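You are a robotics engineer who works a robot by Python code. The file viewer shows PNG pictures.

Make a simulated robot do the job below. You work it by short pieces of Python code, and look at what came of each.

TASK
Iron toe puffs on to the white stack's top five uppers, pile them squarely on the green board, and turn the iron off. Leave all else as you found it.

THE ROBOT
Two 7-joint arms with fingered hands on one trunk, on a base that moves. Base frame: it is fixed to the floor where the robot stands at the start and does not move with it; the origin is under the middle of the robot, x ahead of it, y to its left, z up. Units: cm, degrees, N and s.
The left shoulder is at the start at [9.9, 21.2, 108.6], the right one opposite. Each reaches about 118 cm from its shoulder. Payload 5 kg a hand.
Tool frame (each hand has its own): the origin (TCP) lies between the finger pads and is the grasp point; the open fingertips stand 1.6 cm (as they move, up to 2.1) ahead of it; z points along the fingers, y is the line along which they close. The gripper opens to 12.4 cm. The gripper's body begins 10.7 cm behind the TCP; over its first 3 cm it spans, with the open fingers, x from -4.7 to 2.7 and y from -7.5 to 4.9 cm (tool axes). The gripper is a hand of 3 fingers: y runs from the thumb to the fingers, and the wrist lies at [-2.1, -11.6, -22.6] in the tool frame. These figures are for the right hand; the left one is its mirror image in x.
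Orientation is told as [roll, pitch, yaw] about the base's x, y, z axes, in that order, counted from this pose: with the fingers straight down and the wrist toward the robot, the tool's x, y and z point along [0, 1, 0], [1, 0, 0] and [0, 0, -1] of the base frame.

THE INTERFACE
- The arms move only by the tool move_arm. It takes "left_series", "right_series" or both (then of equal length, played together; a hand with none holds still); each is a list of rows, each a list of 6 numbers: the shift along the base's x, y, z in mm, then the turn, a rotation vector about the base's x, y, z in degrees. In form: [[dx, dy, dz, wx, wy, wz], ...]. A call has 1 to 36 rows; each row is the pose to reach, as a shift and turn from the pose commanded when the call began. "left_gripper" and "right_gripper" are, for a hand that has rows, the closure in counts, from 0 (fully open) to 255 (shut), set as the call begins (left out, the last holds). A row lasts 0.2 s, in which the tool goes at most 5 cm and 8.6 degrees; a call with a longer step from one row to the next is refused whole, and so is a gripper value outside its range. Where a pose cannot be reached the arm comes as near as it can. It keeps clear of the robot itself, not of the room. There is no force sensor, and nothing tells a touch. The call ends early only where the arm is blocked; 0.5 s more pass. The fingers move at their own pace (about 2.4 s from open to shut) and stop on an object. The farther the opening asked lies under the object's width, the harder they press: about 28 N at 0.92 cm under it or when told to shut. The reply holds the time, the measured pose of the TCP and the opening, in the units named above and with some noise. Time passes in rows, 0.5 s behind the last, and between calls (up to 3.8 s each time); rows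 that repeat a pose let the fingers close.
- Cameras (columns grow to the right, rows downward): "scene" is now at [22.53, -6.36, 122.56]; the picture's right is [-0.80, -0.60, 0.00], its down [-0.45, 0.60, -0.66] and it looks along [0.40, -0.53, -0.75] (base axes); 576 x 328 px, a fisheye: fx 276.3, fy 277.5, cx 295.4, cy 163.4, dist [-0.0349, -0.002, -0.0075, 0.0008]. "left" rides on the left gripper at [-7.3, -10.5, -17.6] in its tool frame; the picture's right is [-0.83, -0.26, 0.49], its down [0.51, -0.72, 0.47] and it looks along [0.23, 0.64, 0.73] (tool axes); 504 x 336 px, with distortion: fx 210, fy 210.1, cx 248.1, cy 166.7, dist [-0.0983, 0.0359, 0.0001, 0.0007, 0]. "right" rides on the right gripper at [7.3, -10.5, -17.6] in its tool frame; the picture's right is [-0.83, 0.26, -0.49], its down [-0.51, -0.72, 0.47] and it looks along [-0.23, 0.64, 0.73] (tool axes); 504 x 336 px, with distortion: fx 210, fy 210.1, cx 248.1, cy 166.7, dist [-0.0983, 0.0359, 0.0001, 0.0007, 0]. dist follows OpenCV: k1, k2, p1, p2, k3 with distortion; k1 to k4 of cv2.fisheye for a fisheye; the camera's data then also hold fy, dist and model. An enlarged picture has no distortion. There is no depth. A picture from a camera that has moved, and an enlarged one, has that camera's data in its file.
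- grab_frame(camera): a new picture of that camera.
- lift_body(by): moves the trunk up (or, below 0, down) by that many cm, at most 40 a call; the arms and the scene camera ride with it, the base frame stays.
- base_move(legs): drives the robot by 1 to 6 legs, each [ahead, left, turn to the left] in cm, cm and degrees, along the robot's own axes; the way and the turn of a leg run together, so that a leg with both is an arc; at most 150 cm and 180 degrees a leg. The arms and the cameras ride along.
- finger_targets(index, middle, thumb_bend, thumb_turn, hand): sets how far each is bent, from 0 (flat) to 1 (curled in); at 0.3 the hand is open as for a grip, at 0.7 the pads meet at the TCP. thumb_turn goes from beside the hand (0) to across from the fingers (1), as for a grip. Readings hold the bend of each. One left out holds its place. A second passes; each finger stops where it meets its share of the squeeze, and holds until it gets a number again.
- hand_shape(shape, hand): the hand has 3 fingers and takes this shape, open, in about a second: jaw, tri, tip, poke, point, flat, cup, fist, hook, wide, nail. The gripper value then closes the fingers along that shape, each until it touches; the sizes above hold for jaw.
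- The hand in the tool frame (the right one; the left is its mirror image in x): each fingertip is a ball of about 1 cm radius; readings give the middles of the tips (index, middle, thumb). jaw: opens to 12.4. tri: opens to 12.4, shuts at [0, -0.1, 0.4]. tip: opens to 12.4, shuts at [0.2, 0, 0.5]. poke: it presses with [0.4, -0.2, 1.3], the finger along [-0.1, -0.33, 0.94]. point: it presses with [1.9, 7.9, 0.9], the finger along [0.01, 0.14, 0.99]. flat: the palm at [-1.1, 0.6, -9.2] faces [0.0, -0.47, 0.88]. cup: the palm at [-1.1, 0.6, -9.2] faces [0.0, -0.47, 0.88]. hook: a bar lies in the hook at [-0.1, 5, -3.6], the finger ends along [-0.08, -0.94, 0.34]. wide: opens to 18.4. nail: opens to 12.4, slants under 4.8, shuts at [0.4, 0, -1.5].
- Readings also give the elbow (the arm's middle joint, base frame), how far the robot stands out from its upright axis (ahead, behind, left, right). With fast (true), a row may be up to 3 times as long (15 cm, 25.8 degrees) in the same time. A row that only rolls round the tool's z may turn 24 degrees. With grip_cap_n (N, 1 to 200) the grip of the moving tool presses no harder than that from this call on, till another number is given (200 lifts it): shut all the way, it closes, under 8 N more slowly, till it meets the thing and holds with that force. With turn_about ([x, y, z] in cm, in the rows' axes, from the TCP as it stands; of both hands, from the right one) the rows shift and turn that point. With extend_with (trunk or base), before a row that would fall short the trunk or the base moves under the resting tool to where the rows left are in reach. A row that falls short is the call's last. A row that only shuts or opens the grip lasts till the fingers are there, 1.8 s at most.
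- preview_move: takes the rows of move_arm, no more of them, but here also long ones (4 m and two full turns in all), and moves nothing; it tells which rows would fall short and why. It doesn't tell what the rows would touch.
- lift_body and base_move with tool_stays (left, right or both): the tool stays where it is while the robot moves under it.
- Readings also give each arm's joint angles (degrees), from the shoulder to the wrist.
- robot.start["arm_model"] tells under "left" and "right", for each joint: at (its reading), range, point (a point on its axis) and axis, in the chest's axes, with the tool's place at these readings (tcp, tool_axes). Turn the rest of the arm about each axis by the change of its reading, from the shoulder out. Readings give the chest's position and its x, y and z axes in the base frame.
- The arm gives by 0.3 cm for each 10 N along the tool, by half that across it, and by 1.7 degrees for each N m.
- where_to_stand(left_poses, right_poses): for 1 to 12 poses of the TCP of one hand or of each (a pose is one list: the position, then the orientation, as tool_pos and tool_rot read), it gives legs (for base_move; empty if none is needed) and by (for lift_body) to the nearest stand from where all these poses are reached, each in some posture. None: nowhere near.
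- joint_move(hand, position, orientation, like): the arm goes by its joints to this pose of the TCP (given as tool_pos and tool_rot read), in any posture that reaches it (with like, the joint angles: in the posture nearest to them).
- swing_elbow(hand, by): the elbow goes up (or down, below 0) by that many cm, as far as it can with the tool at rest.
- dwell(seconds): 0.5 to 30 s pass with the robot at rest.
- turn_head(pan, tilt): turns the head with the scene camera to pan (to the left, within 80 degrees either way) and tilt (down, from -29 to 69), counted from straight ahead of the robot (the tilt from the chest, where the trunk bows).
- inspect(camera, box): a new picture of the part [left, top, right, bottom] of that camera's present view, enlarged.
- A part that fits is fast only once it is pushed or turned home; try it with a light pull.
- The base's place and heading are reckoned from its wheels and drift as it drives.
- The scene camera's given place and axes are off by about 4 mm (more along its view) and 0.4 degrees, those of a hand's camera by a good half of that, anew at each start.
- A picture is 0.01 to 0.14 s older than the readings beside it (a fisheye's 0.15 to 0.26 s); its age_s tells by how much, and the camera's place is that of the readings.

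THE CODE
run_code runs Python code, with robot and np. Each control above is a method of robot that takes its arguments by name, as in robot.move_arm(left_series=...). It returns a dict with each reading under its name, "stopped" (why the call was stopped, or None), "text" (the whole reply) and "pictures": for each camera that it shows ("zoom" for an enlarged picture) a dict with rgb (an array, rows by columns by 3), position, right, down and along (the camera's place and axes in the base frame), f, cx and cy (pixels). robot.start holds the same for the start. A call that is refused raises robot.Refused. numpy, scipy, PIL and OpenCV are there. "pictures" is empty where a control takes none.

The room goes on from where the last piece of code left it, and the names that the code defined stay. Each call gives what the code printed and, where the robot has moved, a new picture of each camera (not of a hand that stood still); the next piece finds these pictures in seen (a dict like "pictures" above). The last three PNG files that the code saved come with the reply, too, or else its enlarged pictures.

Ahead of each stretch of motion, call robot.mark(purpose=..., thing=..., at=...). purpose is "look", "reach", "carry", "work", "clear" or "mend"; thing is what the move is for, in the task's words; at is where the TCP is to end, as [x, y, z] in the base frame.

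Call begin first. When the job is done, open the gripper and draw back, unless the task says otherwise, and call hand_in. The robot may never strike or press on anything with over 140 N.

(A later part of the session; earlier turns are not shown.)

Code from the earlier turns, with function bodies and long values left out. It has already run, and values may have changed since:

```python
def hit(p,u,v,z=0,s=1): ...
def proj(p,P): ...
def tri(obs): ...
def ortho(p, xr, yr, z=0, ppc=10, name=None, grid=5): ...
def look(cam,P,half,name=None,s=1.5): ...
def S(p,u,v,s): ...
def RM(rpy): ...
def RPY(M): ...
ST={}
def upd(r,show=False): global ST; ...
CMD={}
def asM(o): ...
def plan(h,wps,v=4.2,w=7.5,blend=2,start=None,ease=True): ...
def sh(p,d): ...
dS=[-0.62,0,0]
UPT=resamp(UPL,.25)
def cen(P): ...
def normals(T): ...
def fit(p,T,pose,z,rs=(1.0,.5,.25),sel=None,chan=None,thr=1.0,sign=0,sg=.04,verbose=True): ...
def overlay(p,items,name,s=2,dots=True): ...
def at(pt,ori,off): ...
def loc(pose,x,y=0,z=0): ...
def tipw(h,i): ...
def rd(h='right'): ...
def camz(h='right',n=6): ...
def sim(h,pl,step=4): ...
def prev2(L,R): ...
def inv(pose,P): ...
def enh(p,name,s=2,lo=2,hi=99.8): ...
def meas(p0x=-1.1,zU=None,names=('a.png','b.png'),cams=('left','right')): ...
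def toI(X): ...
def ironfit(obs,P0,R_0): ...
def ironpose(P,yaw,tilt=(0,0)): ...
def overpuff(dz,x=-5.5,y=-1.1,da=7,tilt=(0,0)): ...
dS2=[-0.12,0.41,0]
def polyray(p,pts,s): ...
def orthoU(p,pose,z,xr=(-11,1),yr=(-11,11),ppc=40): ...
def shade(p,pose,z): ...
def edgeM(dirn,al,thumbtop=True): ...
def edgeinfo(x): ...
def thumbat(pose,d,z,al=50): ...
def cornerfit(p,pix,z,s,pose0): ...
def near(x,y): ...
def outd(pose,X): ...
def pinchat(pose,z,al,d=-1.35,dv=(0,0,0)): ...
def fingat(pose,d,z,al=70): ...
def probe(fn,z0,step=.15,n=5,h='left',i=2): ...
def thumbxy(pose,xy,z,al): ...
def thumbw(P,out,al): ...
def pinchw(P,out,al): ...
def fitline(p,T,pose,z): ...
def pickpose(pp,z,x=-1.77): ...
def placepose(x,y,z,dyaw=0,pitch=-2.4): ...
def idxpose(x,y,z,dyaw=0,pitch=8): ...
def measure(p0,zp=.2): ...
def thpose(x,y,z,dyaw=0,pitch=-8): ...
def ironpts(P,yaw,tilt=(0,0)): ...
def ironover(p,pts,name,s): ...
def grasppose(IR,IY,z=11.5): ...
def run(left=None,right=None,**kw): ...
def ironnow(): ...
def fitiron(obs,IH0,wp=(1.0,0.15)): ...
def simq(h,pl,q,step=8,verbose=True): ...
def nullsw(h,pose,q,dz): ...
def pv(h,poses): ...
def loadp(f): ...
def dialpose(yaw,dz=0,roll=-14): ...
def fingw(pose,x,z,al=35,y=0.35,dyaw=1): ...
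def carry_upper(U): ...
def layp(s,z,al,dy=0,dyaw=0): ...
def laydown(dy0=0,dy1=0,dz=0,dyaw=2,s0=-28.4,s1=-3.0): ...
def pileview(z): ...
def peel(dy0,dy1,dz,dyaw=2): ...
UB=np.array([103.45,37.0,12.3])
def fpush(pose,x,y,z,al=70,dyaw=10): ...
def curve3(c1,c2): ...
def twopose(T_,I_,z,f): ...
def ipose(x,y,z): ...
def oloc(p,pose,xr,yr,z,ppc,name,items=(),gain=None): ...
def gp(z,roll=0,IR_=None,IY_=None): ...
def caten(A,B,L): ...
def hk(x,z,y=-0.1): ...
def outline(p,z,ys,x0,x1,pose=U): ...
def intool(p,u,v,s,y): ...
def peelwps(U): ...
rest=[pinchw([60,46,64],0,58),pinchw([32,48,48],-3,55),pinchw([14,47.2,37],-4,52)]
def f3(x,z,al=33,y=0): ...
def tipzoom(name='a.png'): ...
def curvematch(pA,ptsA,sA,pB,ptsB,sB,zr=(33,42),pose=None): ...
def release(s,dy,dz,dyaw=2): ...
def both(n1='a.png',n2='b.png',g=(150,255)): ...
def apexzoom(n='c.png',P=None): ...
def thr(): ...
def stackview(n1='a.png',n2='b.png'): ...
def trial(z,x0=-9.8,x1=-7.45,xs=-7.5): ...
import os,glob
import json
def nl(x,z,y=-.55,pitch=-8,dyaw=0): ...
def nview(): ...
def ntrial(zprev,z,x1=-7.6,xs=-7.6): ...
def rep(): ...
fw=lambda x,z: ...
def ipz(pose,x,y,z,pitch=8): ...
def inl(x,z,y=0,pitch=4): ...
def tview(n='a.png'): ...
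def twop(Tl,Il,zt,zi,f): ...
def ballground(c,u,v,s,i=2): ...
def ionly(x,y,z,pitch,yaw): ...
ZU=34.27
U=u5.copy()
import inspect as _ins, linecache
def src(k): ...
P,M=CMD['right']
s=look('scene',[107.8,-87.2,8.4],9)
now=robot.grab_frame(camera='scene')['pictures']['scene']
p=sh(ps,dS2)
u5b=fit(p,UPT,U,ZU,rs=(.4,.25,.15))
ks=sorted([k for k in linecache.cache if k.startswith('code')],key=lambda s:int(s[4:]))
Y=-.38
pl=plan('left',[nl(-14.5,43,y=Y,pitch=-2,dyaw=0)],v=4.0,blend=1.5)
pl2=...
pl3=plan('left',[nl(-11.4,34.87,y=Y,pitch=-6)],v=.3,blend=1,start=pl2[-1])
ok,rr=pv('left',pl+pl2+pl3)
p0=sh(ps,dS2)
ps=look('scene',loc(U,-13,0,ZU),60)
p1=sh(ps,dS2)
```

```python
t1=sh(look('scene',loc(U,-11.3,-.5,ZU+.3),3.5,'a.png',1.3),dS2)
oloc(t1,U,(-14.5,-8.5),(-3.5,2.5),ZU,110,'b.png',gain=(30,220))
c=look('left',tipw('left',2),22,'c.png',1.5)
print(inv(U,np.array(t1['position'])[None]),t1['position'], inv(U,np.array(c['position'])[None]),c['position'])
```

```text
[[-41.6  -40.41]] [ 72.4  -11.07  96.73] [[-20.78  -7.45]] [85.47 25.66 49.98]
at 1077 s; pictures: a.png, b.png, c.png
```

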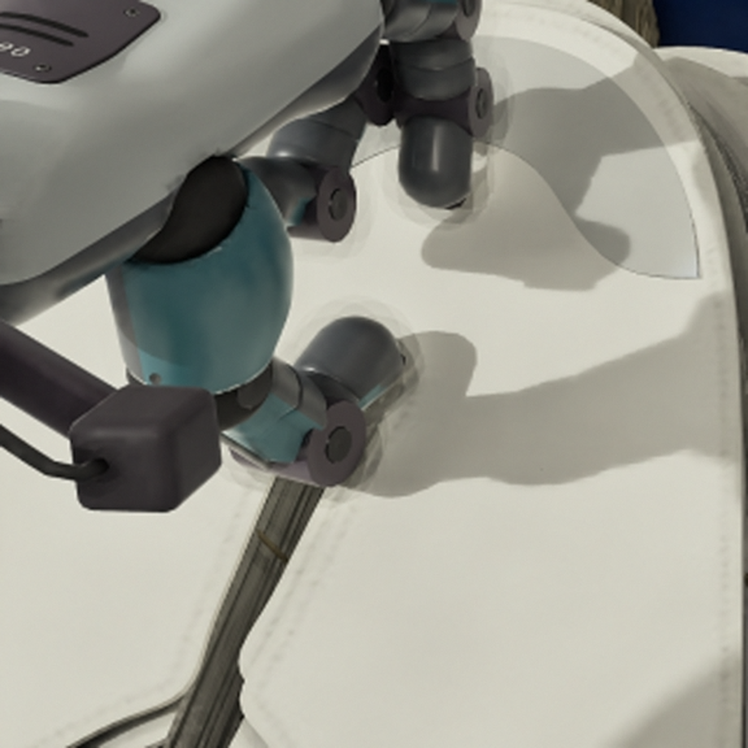

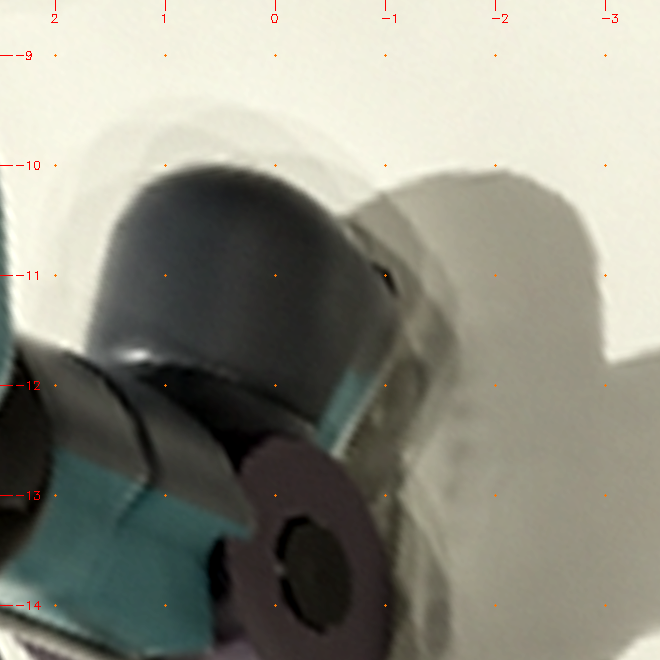

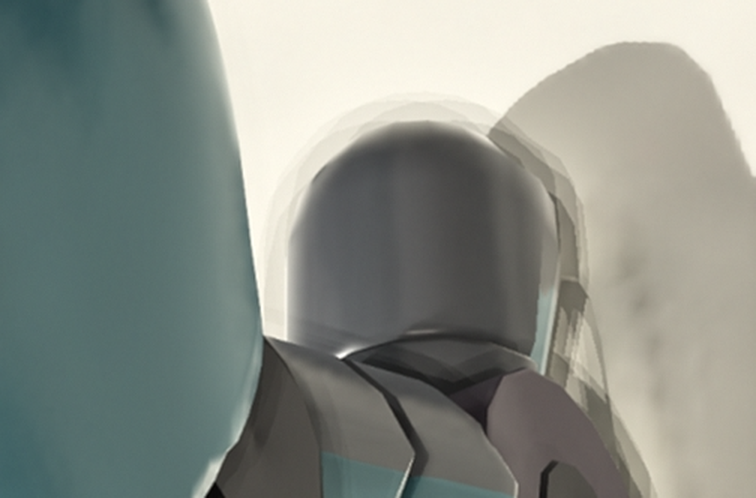

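```python
Y=-.27
def ntr(xs,zprev,xb,z,x1):
    pl=plan('left',[(*nl(xs-.15,zprev+.42,y=Y,pitch=-6),.3),(*nl(xb+.15,zprev+.35,y=Y,pitch=-6),.7),(*nl(xb,z,y=Y,pitch=-6),.25),(*nl(x1,z,y=Y,pitch=-6),.3)],v=.3,blend=1)
    r=run(left=pl,quiet=True);thr();nv(x1)
def nv(x1):
    t1=sh(look('scene',loc(U,x1,-.5,ZU+.3),3.5),dS2)
    oloc(t1,U,(x1-3,x1+3),(-3.5,2.5),ZU,110,'a.png',gain=(30,220))
    ps=look('scene',loc(U,-13,0,ZU),60);p1=sh(ps,dS2)
    oloc(p1,U,(-32,7),(-18,18),ZU,24,'b.png',[],gain=(60,255))
ntr(-11.4,34.87,-12.9,34.76,-11.1)
```

```text
1080.2 [-11.03  -0.32] 34.81210386640066 [-0.32, -2.9, -1.62] [0.7, 0.93, 0.5, 1.0] 33.51 33.45
at 1080 s; pictures: scene, a.png, b.png
```

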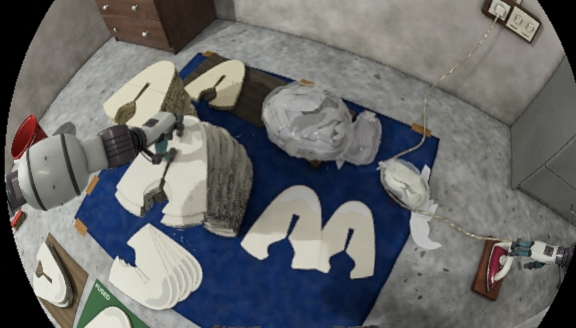

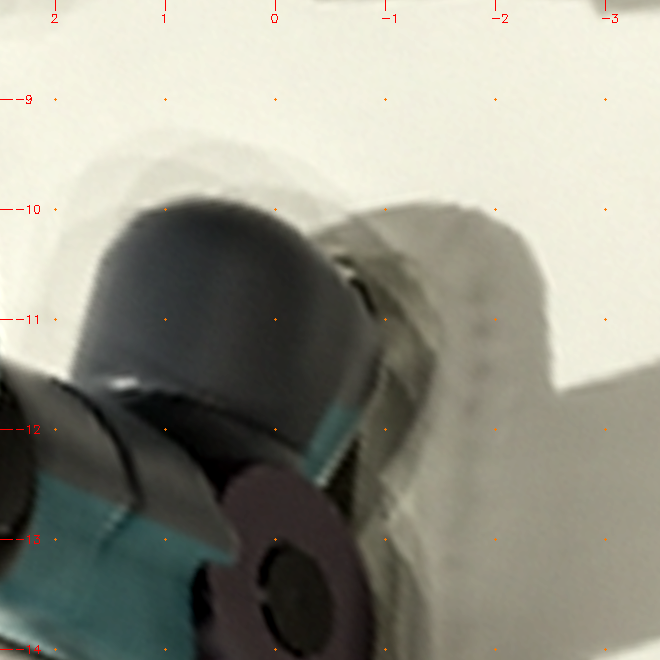

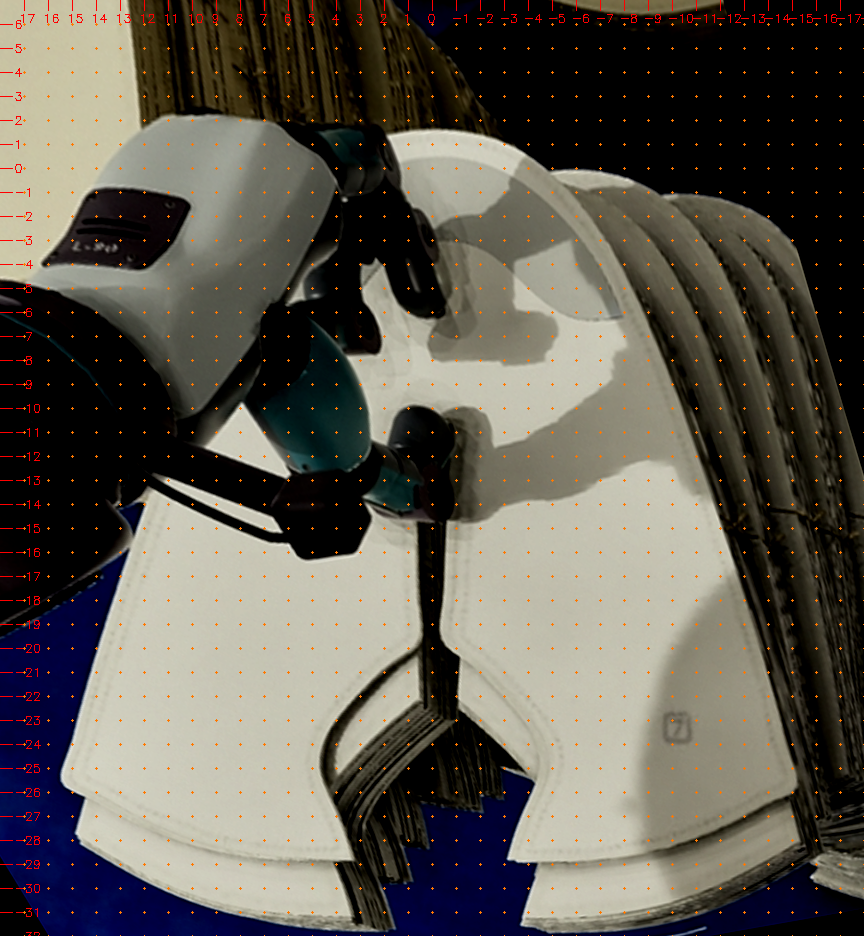

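```python
pl=plan('left',[(*nl(-10.9,34.80,y=Y,pitch=-6),.2),(*nl(-10.1,34.81,y=Y,pitch=-6),.3)],v=.3,blend=1)
r=run(left=pl,quiet=True);thr();nv(-10.1)
```

```text
1081.6 [-10.09  -0.3 ] 34.8306968391508 [-0.29, -2.91, -1.69] [0.7, 0.93, 0.5, 1.0] 33.46 33.5
at 1082 s; pictures: scene, left, a.png, b.png
```

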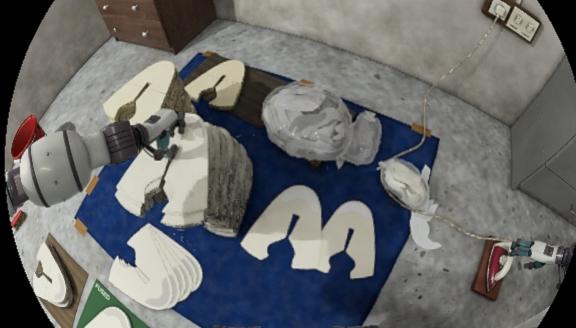

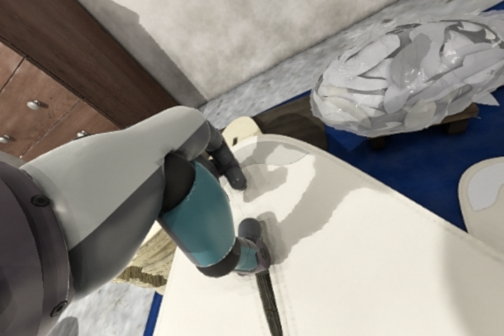

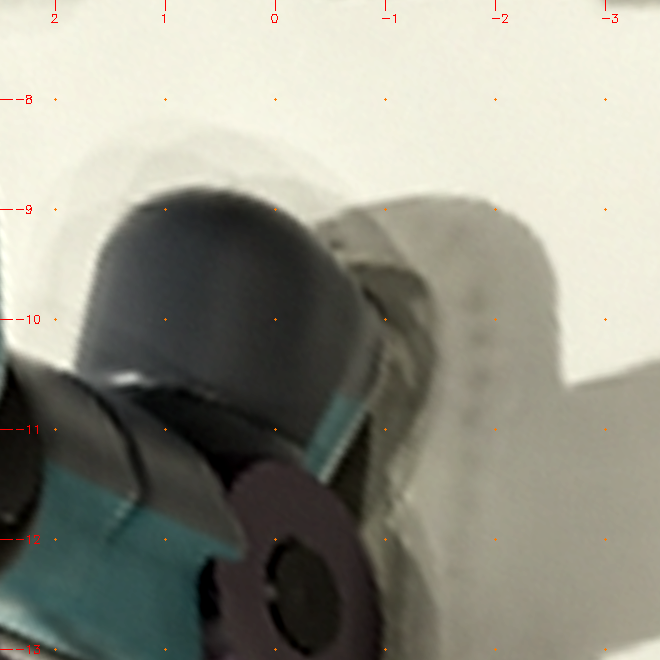

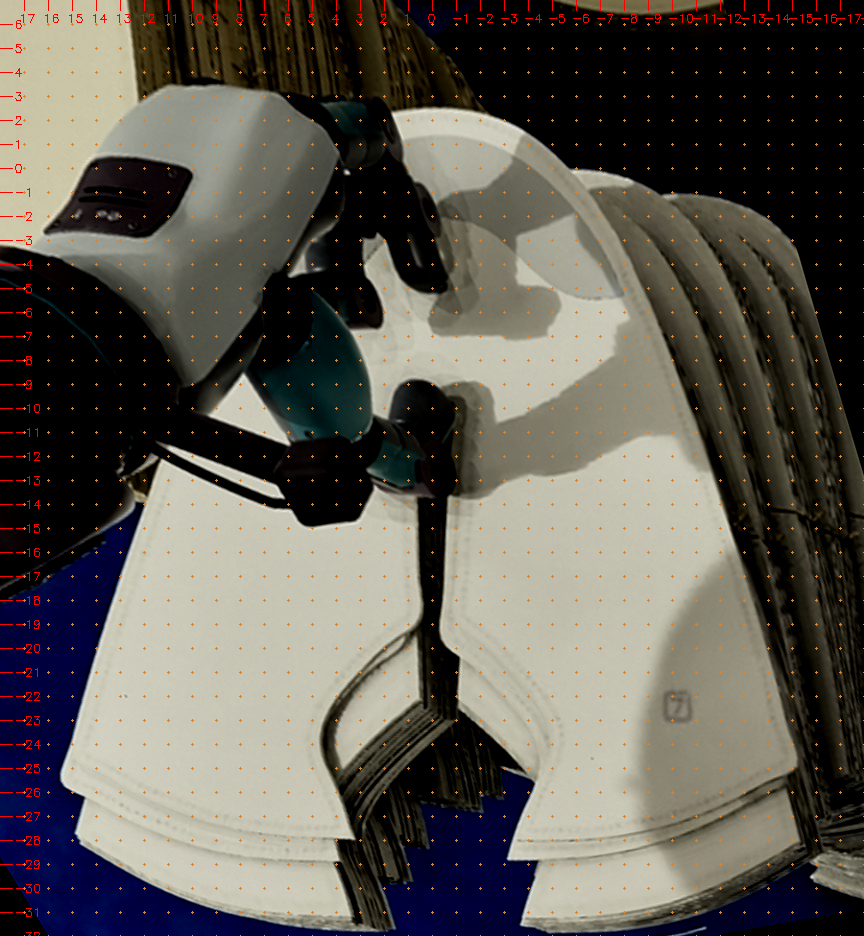

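```python
pl=plan('left',[(*nl(-8.8,34.82,y=Y,pitch=-6),.3),(*nl(-9.15,34.95,y=Y,pitch=-6),.3),(*nl(-9.3,37.2,y=Y,pitch=-6),.8)],v=.3,blend=1)
r=run(left=pl,quiet=True);thr()
ps=look('scene',loc(U,-11,0,ZU),64);p=sh(ps,dS2)
oloc(p,U,(-32,9),(-18,18),ZU,23,'b.png',[],gain=(60,255))
c=look('left',loc(U,0,-1,ZU),80,'a.png',1.5)
u5=fit(p,UPT,np.r_[loc(U,3.75,-.35)[:2],12.7],ZU,rs=(.5,.3,.15),sel=(UPT[:,0]<-8)&(UPT[:,1]<2));print(inv(U,u5[None]),u5)
print([(w[0].round(1),RPY(asM(w[1]))) for w in rest])
```

```text
1084.1 [-9.36 -0.14] 37.21885574632815 [-0.22, -2.97, -1.71] [0.7, 0.93, 0.5, 1.0] 35.84 35.89
fit [108.01  38.2   12.24] n 262 / 262 inl 197 med 0.028
[[ 3.97 -0.17]] [108.01  38.2   12.24]
[(array([60.2, 45.9, 64.4]), array([ 0., 32.,  0.])), (array([32.3, 47.9, 48.4]), array([-0., 35., -3.])), (array([14.3, 47.1, 37.4]), array([ 0., 38., -4.]))]
at 1084 s; pictures: scene, left, b.png, a.png
```

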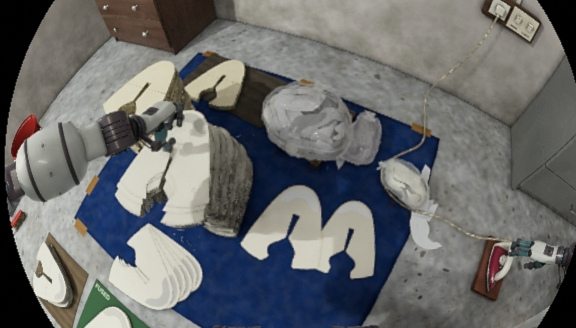

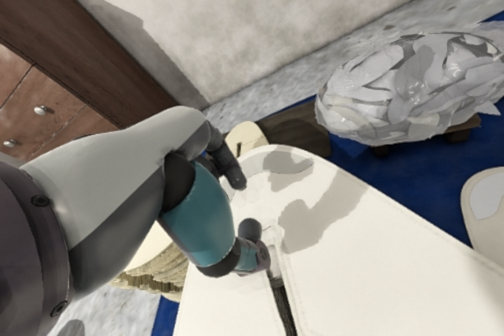

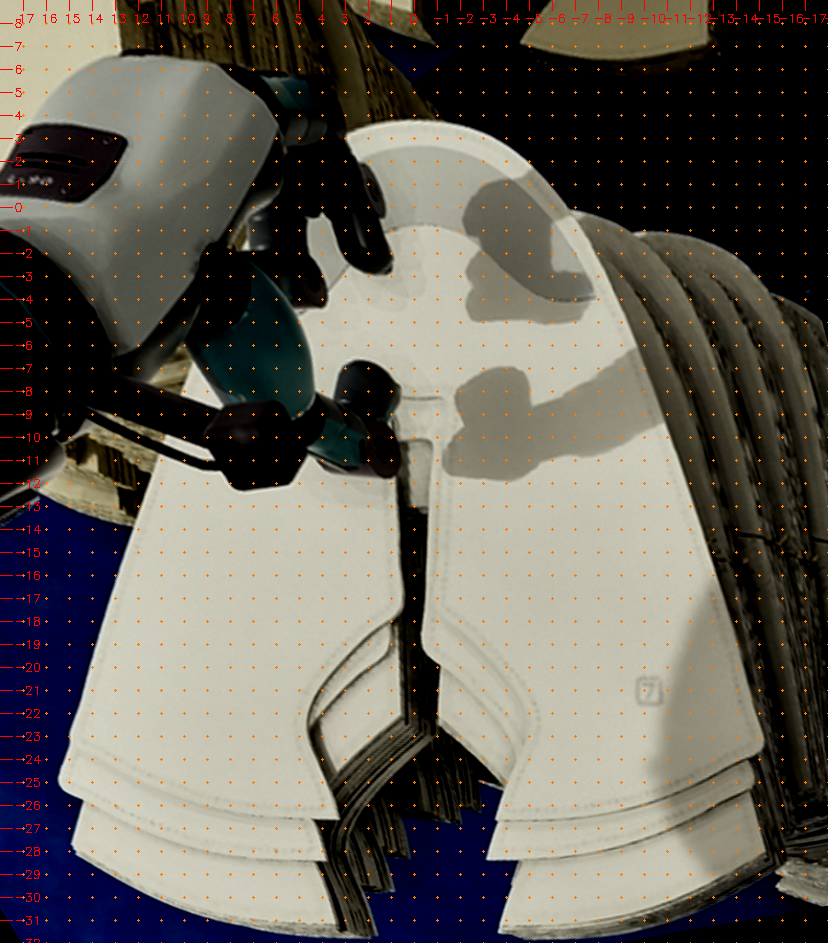

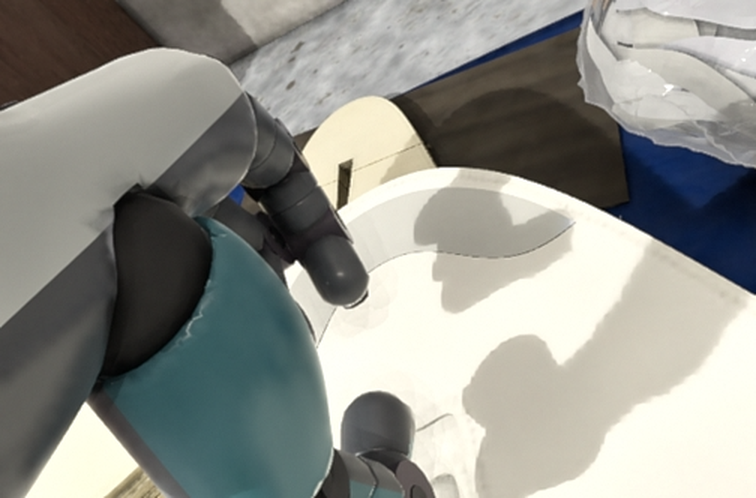

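```python
U4=np.r_[loc(U,4.15,-0.65)[:2],12.3]
robot.mark(purpose="reach",thing="fifth upper",at=list(map(float,fingw(U4,-1.7,35.9)[0])))
P0,M0=CMD['left']
pl=plan('left',[(P0+[2,0,4],M0,2),fingw(U4,5.0,41,46)],v=3.5,blend=1.5)
L=plan('left',[(*fingw(U4,2.8,33.1,y=0),2.0),(*fingw(U4,1.3,32.0,y=0),1)],v=3,blend=1.5,start=pl[-1])
ok,rr=pv('left',pl+L+plan('left',[fingw(U4,-.3,32.4),fingw(U4,-1.8,36.0)],start=L[-1]));print(ok,rr['text'][:300]);simq('left',pl+L,np.array(ST['left_joint angles']),4)
assert ok
r=run(left=pl,quiet=True)
r=upd(robot.hand_shape(shape='jaw',hand='left'))
c0=look('left',loc(U4,-2,0,33.9),70,'c.png',1.5)
r=run(left=L,lg=205,grip_cap_n=8,quiet=True)
rep()
c=look('left',loc(U4,-2,0,33.9),70,'b.png',1.5)
for z in (34.3,34.0,33.7,33.4): print(z,outline(c,z,np.arange(-4,4.1),-3,1.2,U4).round(2),outline(c0,z,np.arange(-4,4.1),-3,1.5,U4).round(2))
oloc(c,U4,(-10,4),(-9,9),33.9,45,'a.png',[(UPT,(255,0,0))],gain=(80,255))
```

```text
True every row is in reach
left fingertips at the last pose, as now bent (base frame): [[108.5, 37.5, 36.7], [109.7, 39.5, 41.7], [105.5, 36.9, 41.5]]
   0 [104.  72. -89. 114.  25. -38.  64.] 0.01 [46.47 48.76 76.39]
   4 [116.  65. -91. 107.  54. -50.  45.] 0.01 [53.66 48.97 77.88]
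   8 [124.  45. -93.  76.  83. -75.  23.] 0.01 [70.09 44.52 78.12]
   12 [124.  36. -94.  59.  89. -84.  15.] 0.0 [76.75 40.27 76.61]
   16 [119.  30. -95.  49.  91. -87.  10.] 0.01 [79.61 36.88 72.87]
   18 [119.  31. -96.  51.  91. -87.  11.] 0.0 [78.84 37.44 72.66]
[(array([ 1.35, -1.28]), np.float64(32.08)), (array([1.39, 1.08]), np.float64(31.96)), (array([-1.17, -0.43]), np.float64(35.88))] [[-0.86, 2.1, 0.47], [1.5, 2.25, 0.47], [0.05, -2.45, 0.34]] 2.64
34.3 [-1.28 -0.7  -0.34 -0.22 -0.14 -0.5  -1.46 -2.06 -2.34] [-1.2  -0.6  -0.22 -0.04  0.02  0.82  1.36 -0.58 -1.12]
34.0 [-1.64 -0.9  -0.52 -0.36 -0.3  -1.88 -1.52 -2.12  1.06] [-1.34 -0.72 -0.34 -0.14 -0.06  0.78  1.38 -0.62 -1.14]
33.7 [-1.7  -1.08 -0.68 -0.5  -0.44 -0.12 -2.06 -2.24 -2.64] [-1.46 -0.84 -0.46 -0.24 -0.16  0.74  1.42 -0.68 -1.18]
33.4 [-2.06 -1.26 -0.86 -0.68 -0.6  -0.58 -1.6  -2.32 -2.74] [-1.58 -0.96 -0.56 -0.34 -0.24  0.68 -0.46 -0.58 -1.22]
at 1090 s; pictures: scene, left, c.png, b.png, a.png
```

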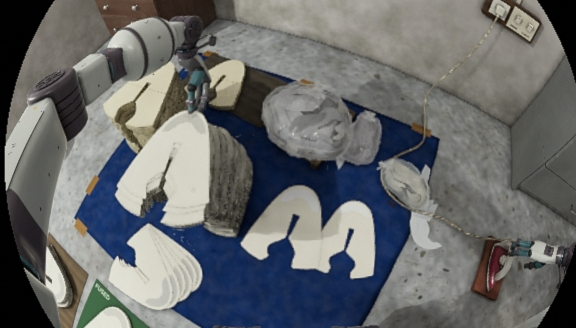

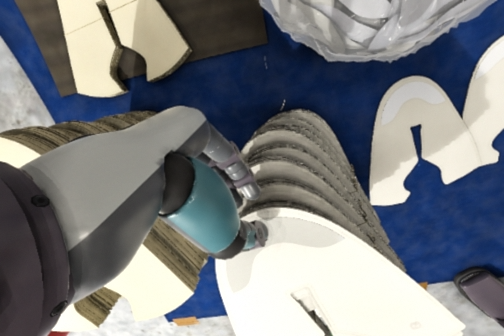

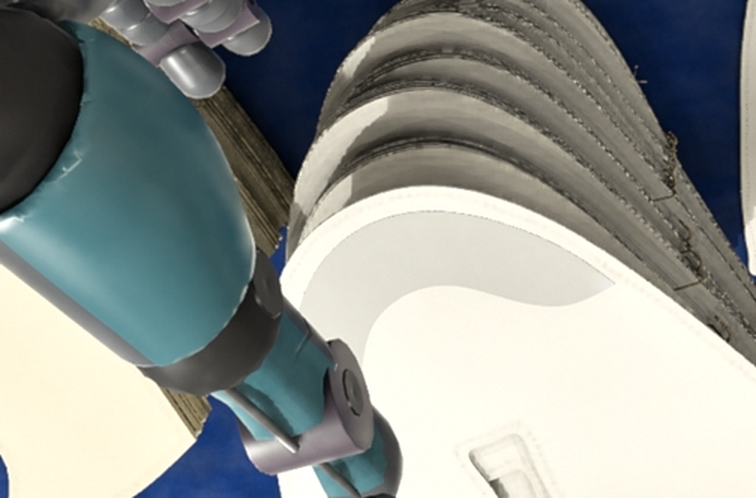

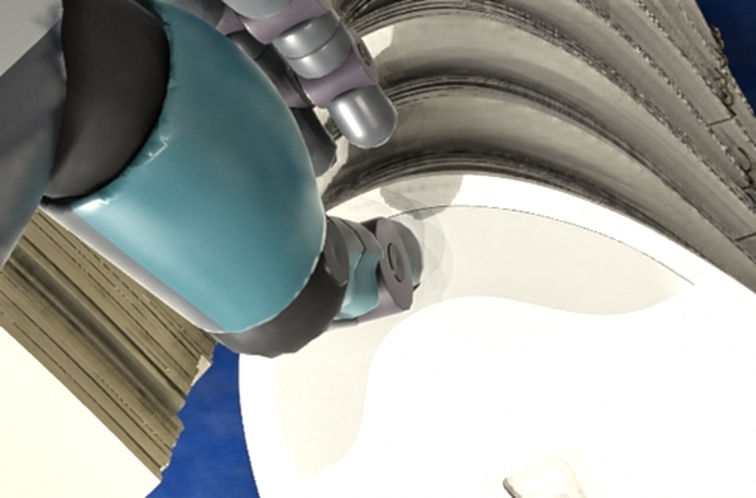

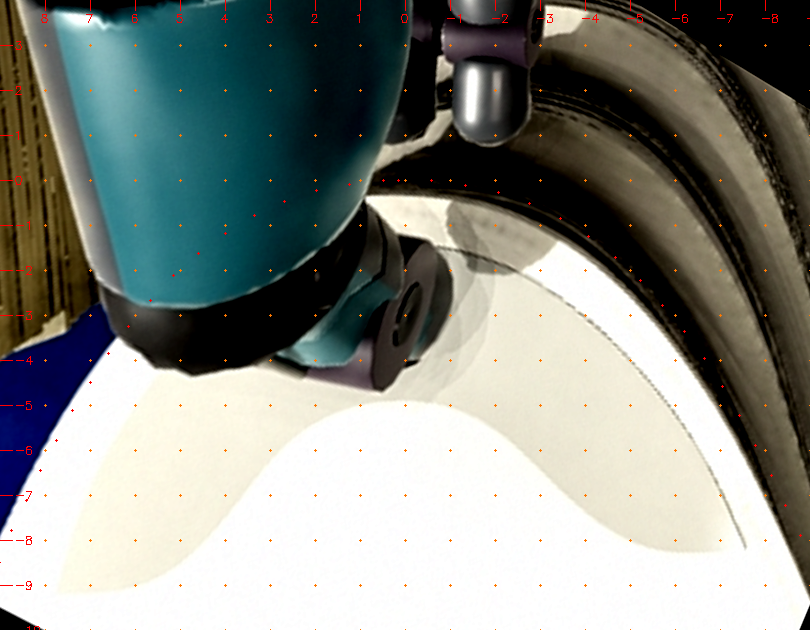

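```python
U4=np.r_[loc(U4,-.2,0.1)[:2],12.3]
fw=lambda x,z: fingw(U4,x,z,y=0.2)
L=plan('left',[fw(-.25,32.45),fw(-.35,33.65),fw(-.5,34.85),fw(-.75,35.8),fw(-1.8,36.1)],v=.7,blend=1);assert pv('left',L)[0]
r=run(left=L,quiet=True);rep()
c2=look('left',loc(U4,-3,0,ZU+1),60,'a.png',1.5)
t=look('scene',loc(U4,-5,-2,ZU+1),22,'b.png',1.4)
cz=tipzoom('c.png')
```

```text
[(array([-1.77, -1.05]), np.float64(36.18)), (array([-1.81,  1.25]), np.float64(36.18)), (array([-4.42, -0.33]), np.float64(39.94))] [[-0.8, 2.23, 0.47], [1.5, 2.25, 0.47], [-0.02, -2.35, 0.46]] 2.32
at 1092 s; pictures: scene, left, a.png, b.png, c.png
```

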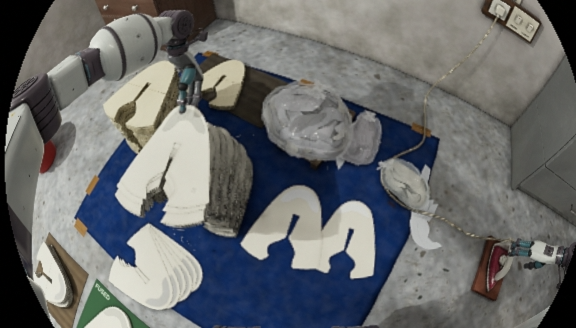

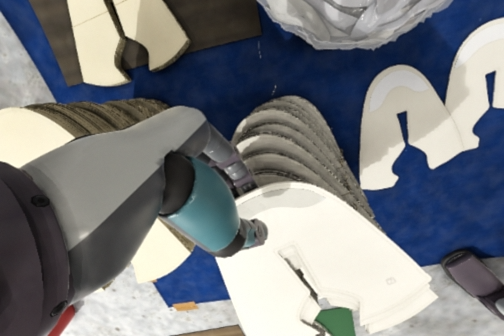

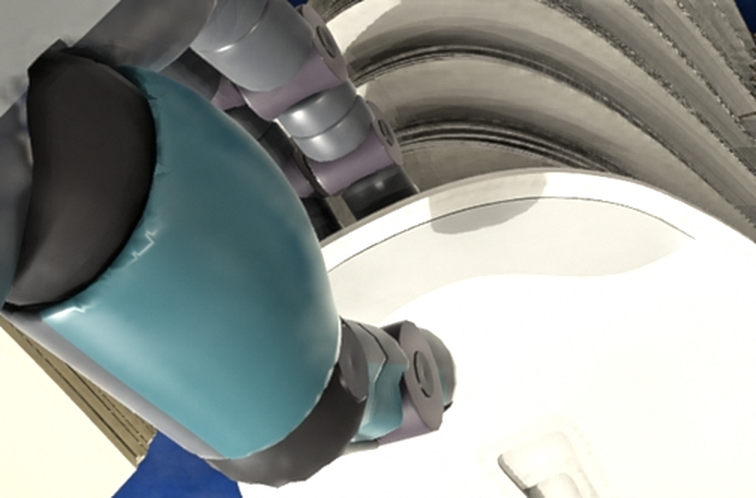

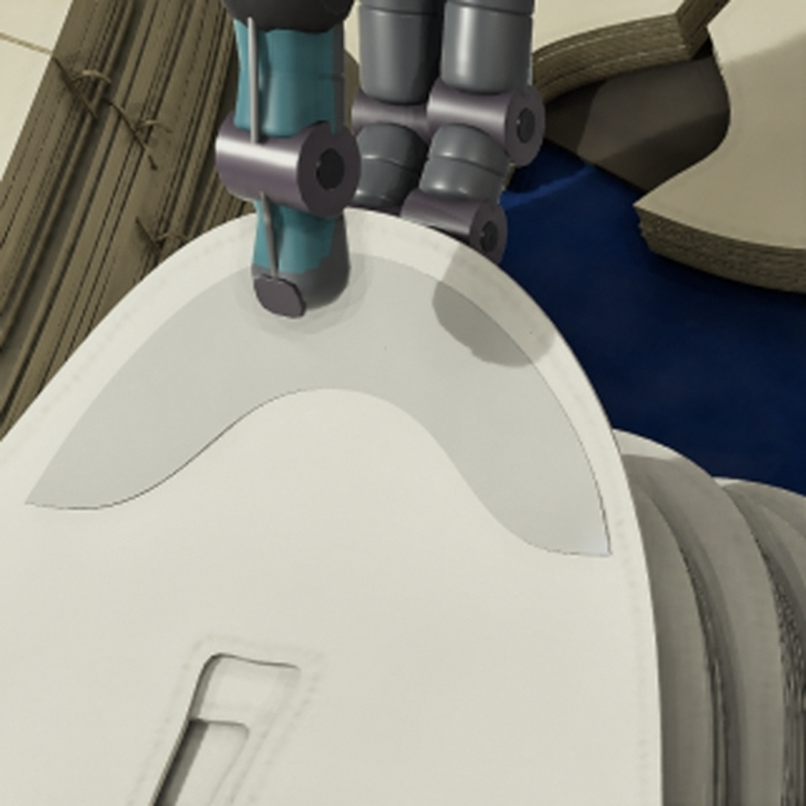

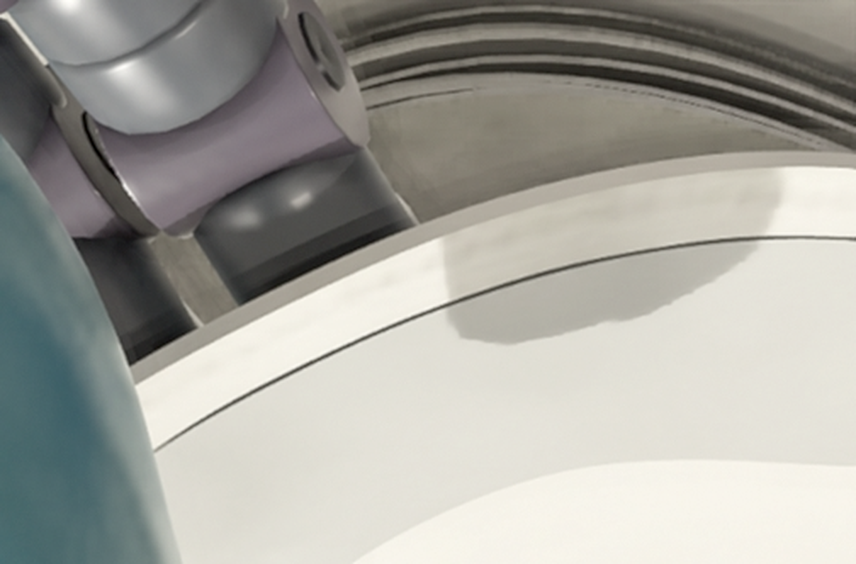

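```python
r=run(left=[L[-1]],lg=255,grip_cap_n=8,quiet=True);rep()
robot.mark(purpose="carry",thing="fifth upper",at=[31.6,45.2,4.0])
U4c=np.r_[loc(U4,0,0.2)[:2],12.3]
pl=plan('left',peelwps(U4c)[:1],v=3,blend=1.5);ok,rr=pv('left',plan('left',peelwps(U4c)+rest,v=4.2));print(ok,rr['text'][:200]);assert ok
r=run(left=pl,quiet=True);rep()
c3=look('left',loc(U4,-4,-2,ZU+2),75,'a.png',1.6)
t=look('scene',loc(U4,-10,-2,ZU+3),36,'b.png',1.4)
```

```text
[(array([-2.8 , -1.19]), np.float64(37.29)), (array([-2.87,  1.33]), np.float64(37.6)), (array([-3.93, -0.31]), np.float64(39.01))] [[-0.92, 0.73, 0.66], [1.6, 0.47, 0.51], [-0.02, -1.32, 0.58]] 0.0
True every row is in reach
left fingertips at the last pose, as now bent (base frame): [[14.4, 46.2, 36.4], [14.5, 48.7, 36.6], [12.9, 47.2, 37.7]]
[(array([-3.5 , -0.66]), np.float64(43.0)), (array([-3.67,  1.75]), np.float64(43.28)), (array([-4.66,  0.14]), np.float64(44.6))] [[-0.82, 0.78, 0.57], [1.6, 0.49, 0.5], [0.01, -1.18, 0.49]] 0.0
at 1095 s; pictures: scene, left, a.png, b.png
```

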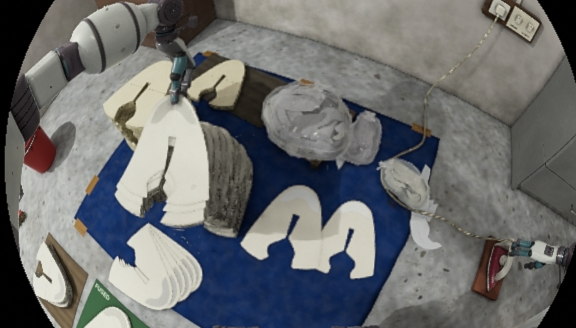

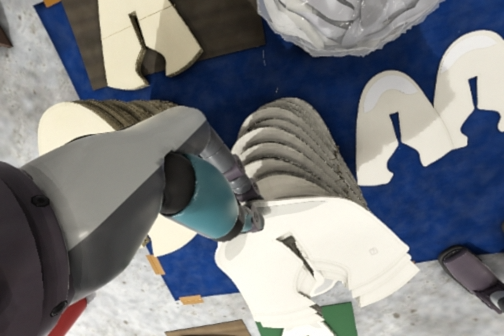

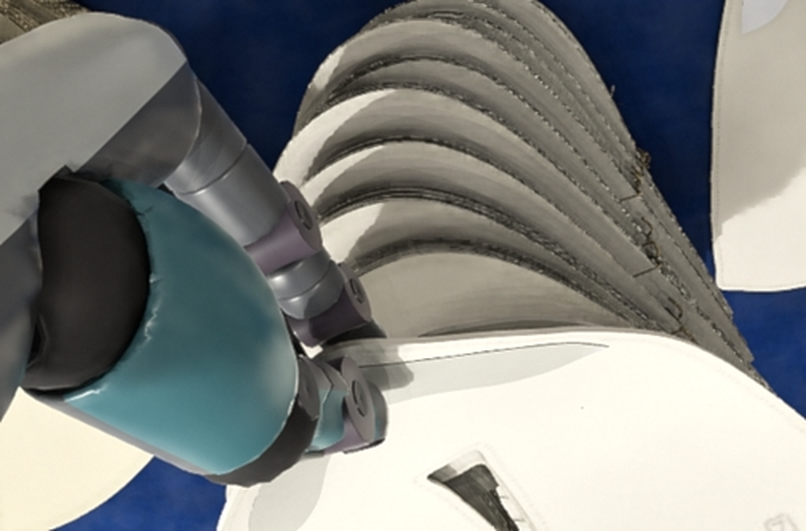

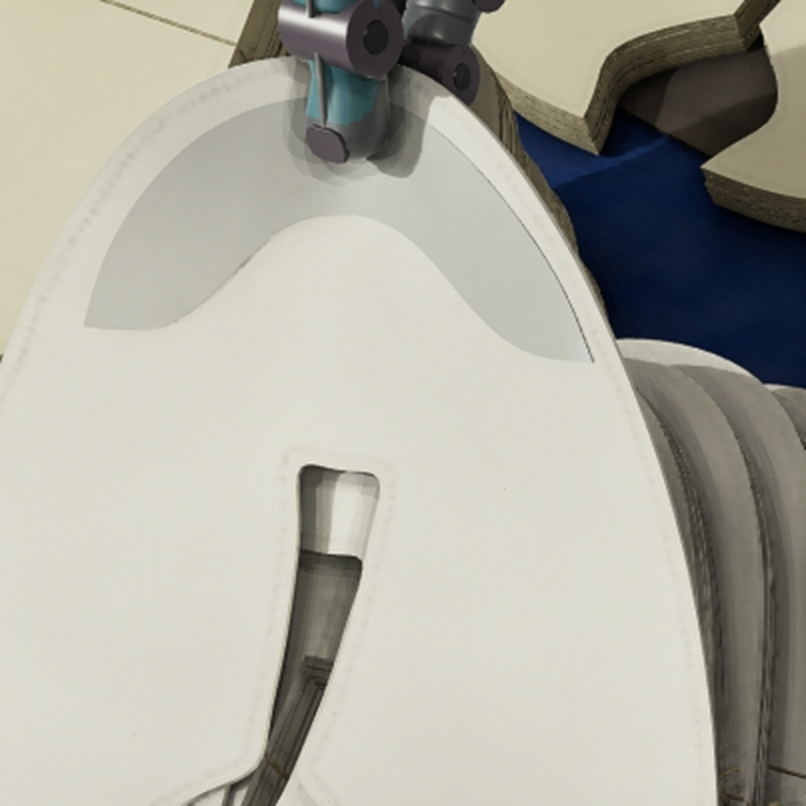

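```python
tS=sh(t,dS2)
for nm,X in (('u6 slot R',loc(U,-10.1,-.75,34.27)),('bundle slot',loc(U,-13.05,-.6,34.27)),('u6 toe',loc(U,1.85,.3,34.1))):
    print(nm,(proj(tS,X)[0]+.5)*1.4,(proj(c3,X)[0]+.5)*1.6)
z=look('left',loc(U,0,-5,34.5),40,'a.png',1.6)
```

```text
u6 slot R [393.57 581.09] [483.91 448.49]
bundle slot [350.58 663.76] [513.39 499.09]
u6 toe [506.19 271.68] [320.34 241.91]
at 1095 s; pictures: a.png
```

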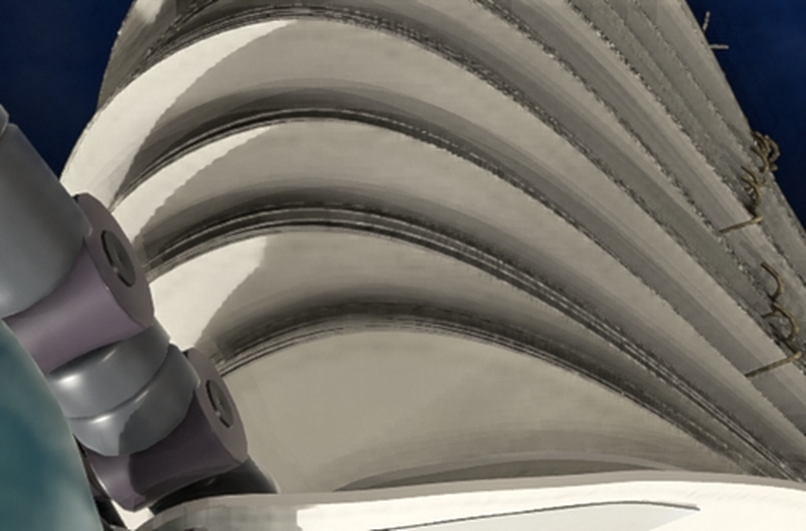

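```python
U6=np.r_[loc(U,1.95+.05,0.3-.45)[:2],12.6]
UBl=np.r_[loc(UB,.05,-.45)[:2],12.3]
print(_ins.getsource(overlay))
c3=look('left',loc(U4,-4,-3,ZU+2),60)
overlay(c3,[(UPT,U6,34.1),(UPT,UBl,34.0)],'a.png',1.8)
overlay(c2,[(UPT,U6,34.1),(UPT,UBl,34.0)],'b.png',1.8)
r_=look('right',loc(U4,-6,-2,ZU+4),22,'c.png',1.7)
```

```text
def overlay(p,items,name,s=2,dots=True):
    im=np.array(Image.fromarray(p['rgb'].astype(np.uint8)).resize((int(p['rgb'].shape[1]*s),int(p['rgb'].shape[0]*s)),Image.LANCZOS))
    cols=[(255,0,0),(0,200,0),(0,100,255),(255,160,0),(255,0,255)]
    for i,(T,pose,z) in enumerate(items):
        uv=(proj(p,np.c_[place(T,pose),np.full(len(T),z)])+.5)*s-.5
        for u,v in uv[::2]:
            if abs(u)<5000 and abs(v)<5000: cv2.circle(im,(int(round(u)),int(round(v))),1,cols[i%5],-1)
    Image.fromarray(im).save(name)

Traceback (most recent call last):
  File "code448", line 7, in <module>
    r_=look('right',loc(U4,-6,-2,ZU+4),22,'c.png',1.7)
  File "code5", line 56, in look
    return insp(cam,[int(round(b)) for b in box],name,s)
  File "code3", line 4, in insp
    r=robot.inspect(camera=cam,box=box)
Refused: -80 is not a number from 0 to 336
at 1095 s; pictures: a.png, b.png
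```

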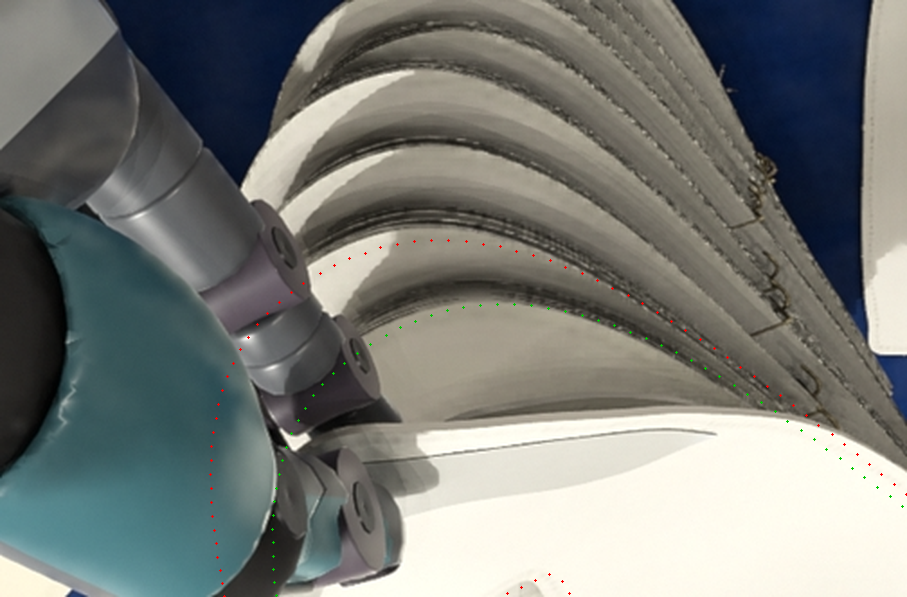

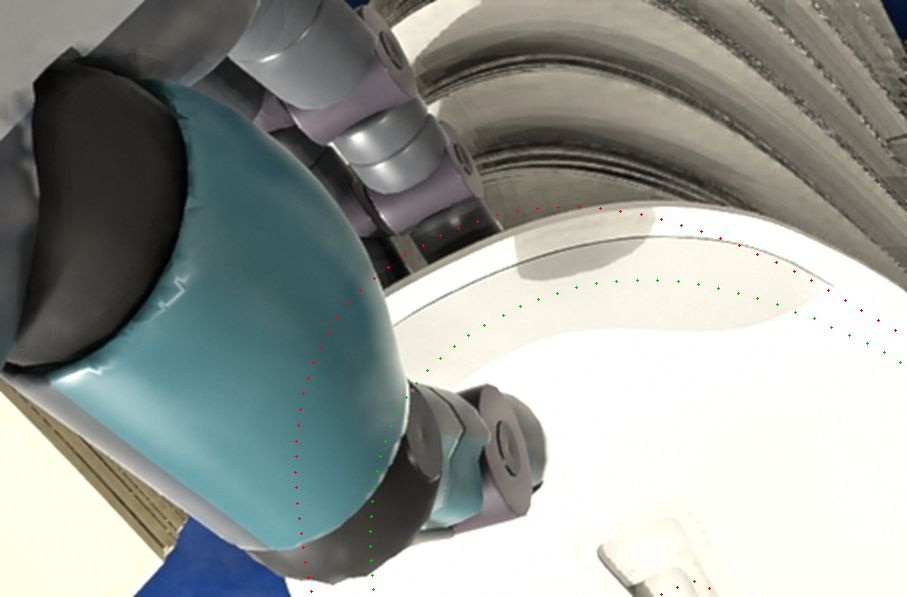

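```python
fs=sorted(glob.glob('pics/*_zoom.json'),key=lambda f:int(os.path.basename(f).split('_')[0]))
for f in fs[-14:]:
    d=json.load(open(f));print(f,np.round(d['position'],1),round(d['f']),d['cx'])
```

```text
pics/2288_zoom.json [ 72.5 -11.5  96.8] 967 809.8
pics/2292_zoom.json [ 72.5 -11.5  96.8] 2149 1294.5
pics/2294_zoom.json [ 72.5 -11.5  96.8] 967 809.8
pics/2298_zoom.json [ 72.5 -11.5  96.8] 903 770.0
pics/2300_zoom.json [87.5 26.3 52.3] 424 248.1
pics/2306_zoom.json [118.2  32.5  62.8] 476 180.4
pics/2309_zoom.json [118.5  32.2  52.9] 477 235.6
pics/2314_zoom.json [115.3  31.8  57. ] 568 249.5
pics/2316_zoom.json [ 72.5 -11.5  96.8] 2149 1165.8
pics/2318_zoom.json [115.3  31.8  57. ] 1441 169.6
pics/2324_zoom.json [113.4  31.7  63.1] 451 207.2
pics/2326_zoom.json [ 72.6 -11.5  96.7] 1713 1070.3
pics/2329_zoom.json [113.4  31.7  63.1] 858 106.9
pics/2331_zoom.json [113.4  31.7  63.1] 568 179.7
at 1095 s; pictures: none, as the robot has not moved
```

```python
pS=sh(loadp('pics/2316_zoom.json'),dS2);pL_=loadp('pics/2314_zoom.json');pZ=loadp('pics/2318_zoom.json')
for z in (37,37.5,38,38.5,39):
    print(z,'left',outline(pZ,z,np.array([-2.5,-2,-1,-.5,0]),-2.5,1.5,U4).round(2),' scene puff front',inv(U4,hit(pS,372,253,z-.5,1.4)[None]).round(2),'scene toe',inv(U4,hit(pS,365,208,z,1.4)[None]).round(2))
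X,e=tri([S(pS,610,553,1.4),S(pL_,696,240,1.5)]);print('puff right tip',inv(U4,X[None]),X[2],e)
X,e=tri([S(pS,300,667,1.4),S(pL_,570,432,1.5)]);print('slot R',inv(U4,X[None]),X[2],e)
oloc(pZ,U4,(-4,2),(-4,3),38,110,'a.png',gain=(60,255))
oloc(pS,U4,(-6,2),(-4,4),38,90,'b.png',gain=(60,255))
```

```text
37 left [ 0.78 -1.56 -1.48 -1.66 -1.64]  scene puff front [[-1.3  0.7]] scene toe [[-0.3   1.09]]
37.5 left [-1.6  -1.36 -1.3  -1.46 -1.28]  scene puff front [[-1.66  0.36]] scene toe [[-0.67  0.74]]
38 left [-1.4  -1.16 -1.1  -1.28 -1.1 ]  scene puff front [[-2.03  0.02]] scene toe [[-1.05  0.4 ]]
38.5 left [-1.02 -0.98 -1.1  -0.9  -0.92]  scene puff front [[-2.39 -0.31]] scene toe [[-1.43  0.05]]
39 left [-0.82 -0.78 -0.9  -0.72  0.96]  scene puff front [[-2.75 -0.65]] scene toe [[-1.8  -0.29]]
puff right tip [[-7.85 -7.58]] 34.596857734161034 [0.16418931800614295, 0.1641893180061103]
slot R [[-12.27  -1.16]] 34.23968795418392 [0.24611257155498306, 0.2461125715549777]
at 1095 s; pictures: a.png, b.png
```

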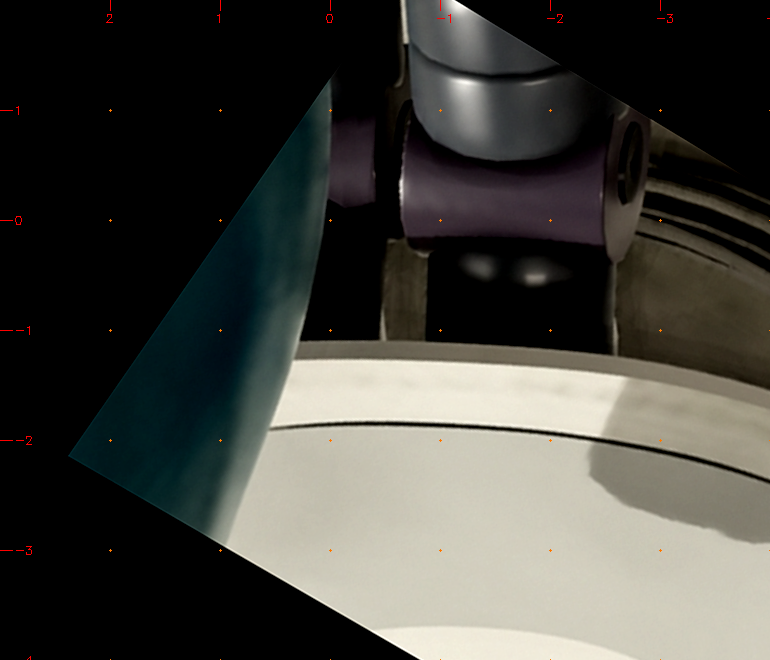

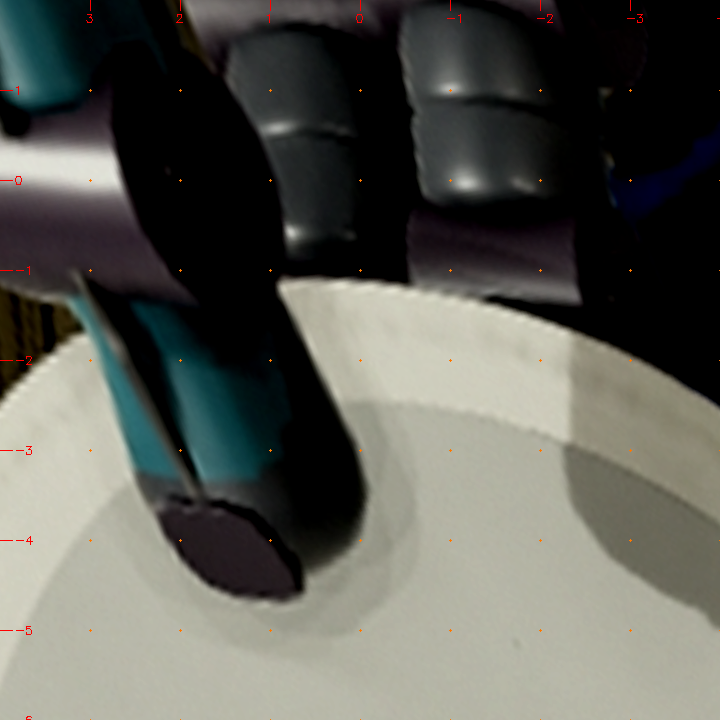

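```python
robot.mark(purpose="mend",thing="fifth upper",at=list(map(float,fw(-.95,36.75)[0])))
pl=plan('left',[fw(-1.8,36.1)],v=2.0,blend=1.5);assert pv('left',pl)[0]
r=run(left=pl,quiet=True)
pl=[pl[-1]]*2+plan('left',[fw(-.95,36.75)],v=.3,blend=1,start=pl[-1])
r=run(left=pl,lg=205,grip_cap_n=8,quiet=True);rep()
c2=look('left',loc(U4,-3,-1,ZU+1),60);overlay(c2,[(UPT,U6,34.1),(UPT,UBl,34.0)],'a.png',1.8)
t=look('scene',loc(U4,-7,-2,ZU+1),26,'b.png',1.4)
cz=tipzoom('c.png')
tS=sh(t,dS2);print((proj(tS,loc(U,-10.1,-.75,34.27))[0]+.5)*1.4)
```

```text
[(array([-0.85, -1.02]), np.float64(36.79)), (array([-1.04,  1.42]), np.float64(36.78)), (array([-3.4 , -0.14]), np.float64(40.55))] [[-0.86, 2.22, 0.45], [1.58, 2.15, 0.57], [0.07, -2.31, 0.33]] 2.29
[279.6  670.13]
at 1099 s; pictures: scene, left, a.png, b.png, c.png
```

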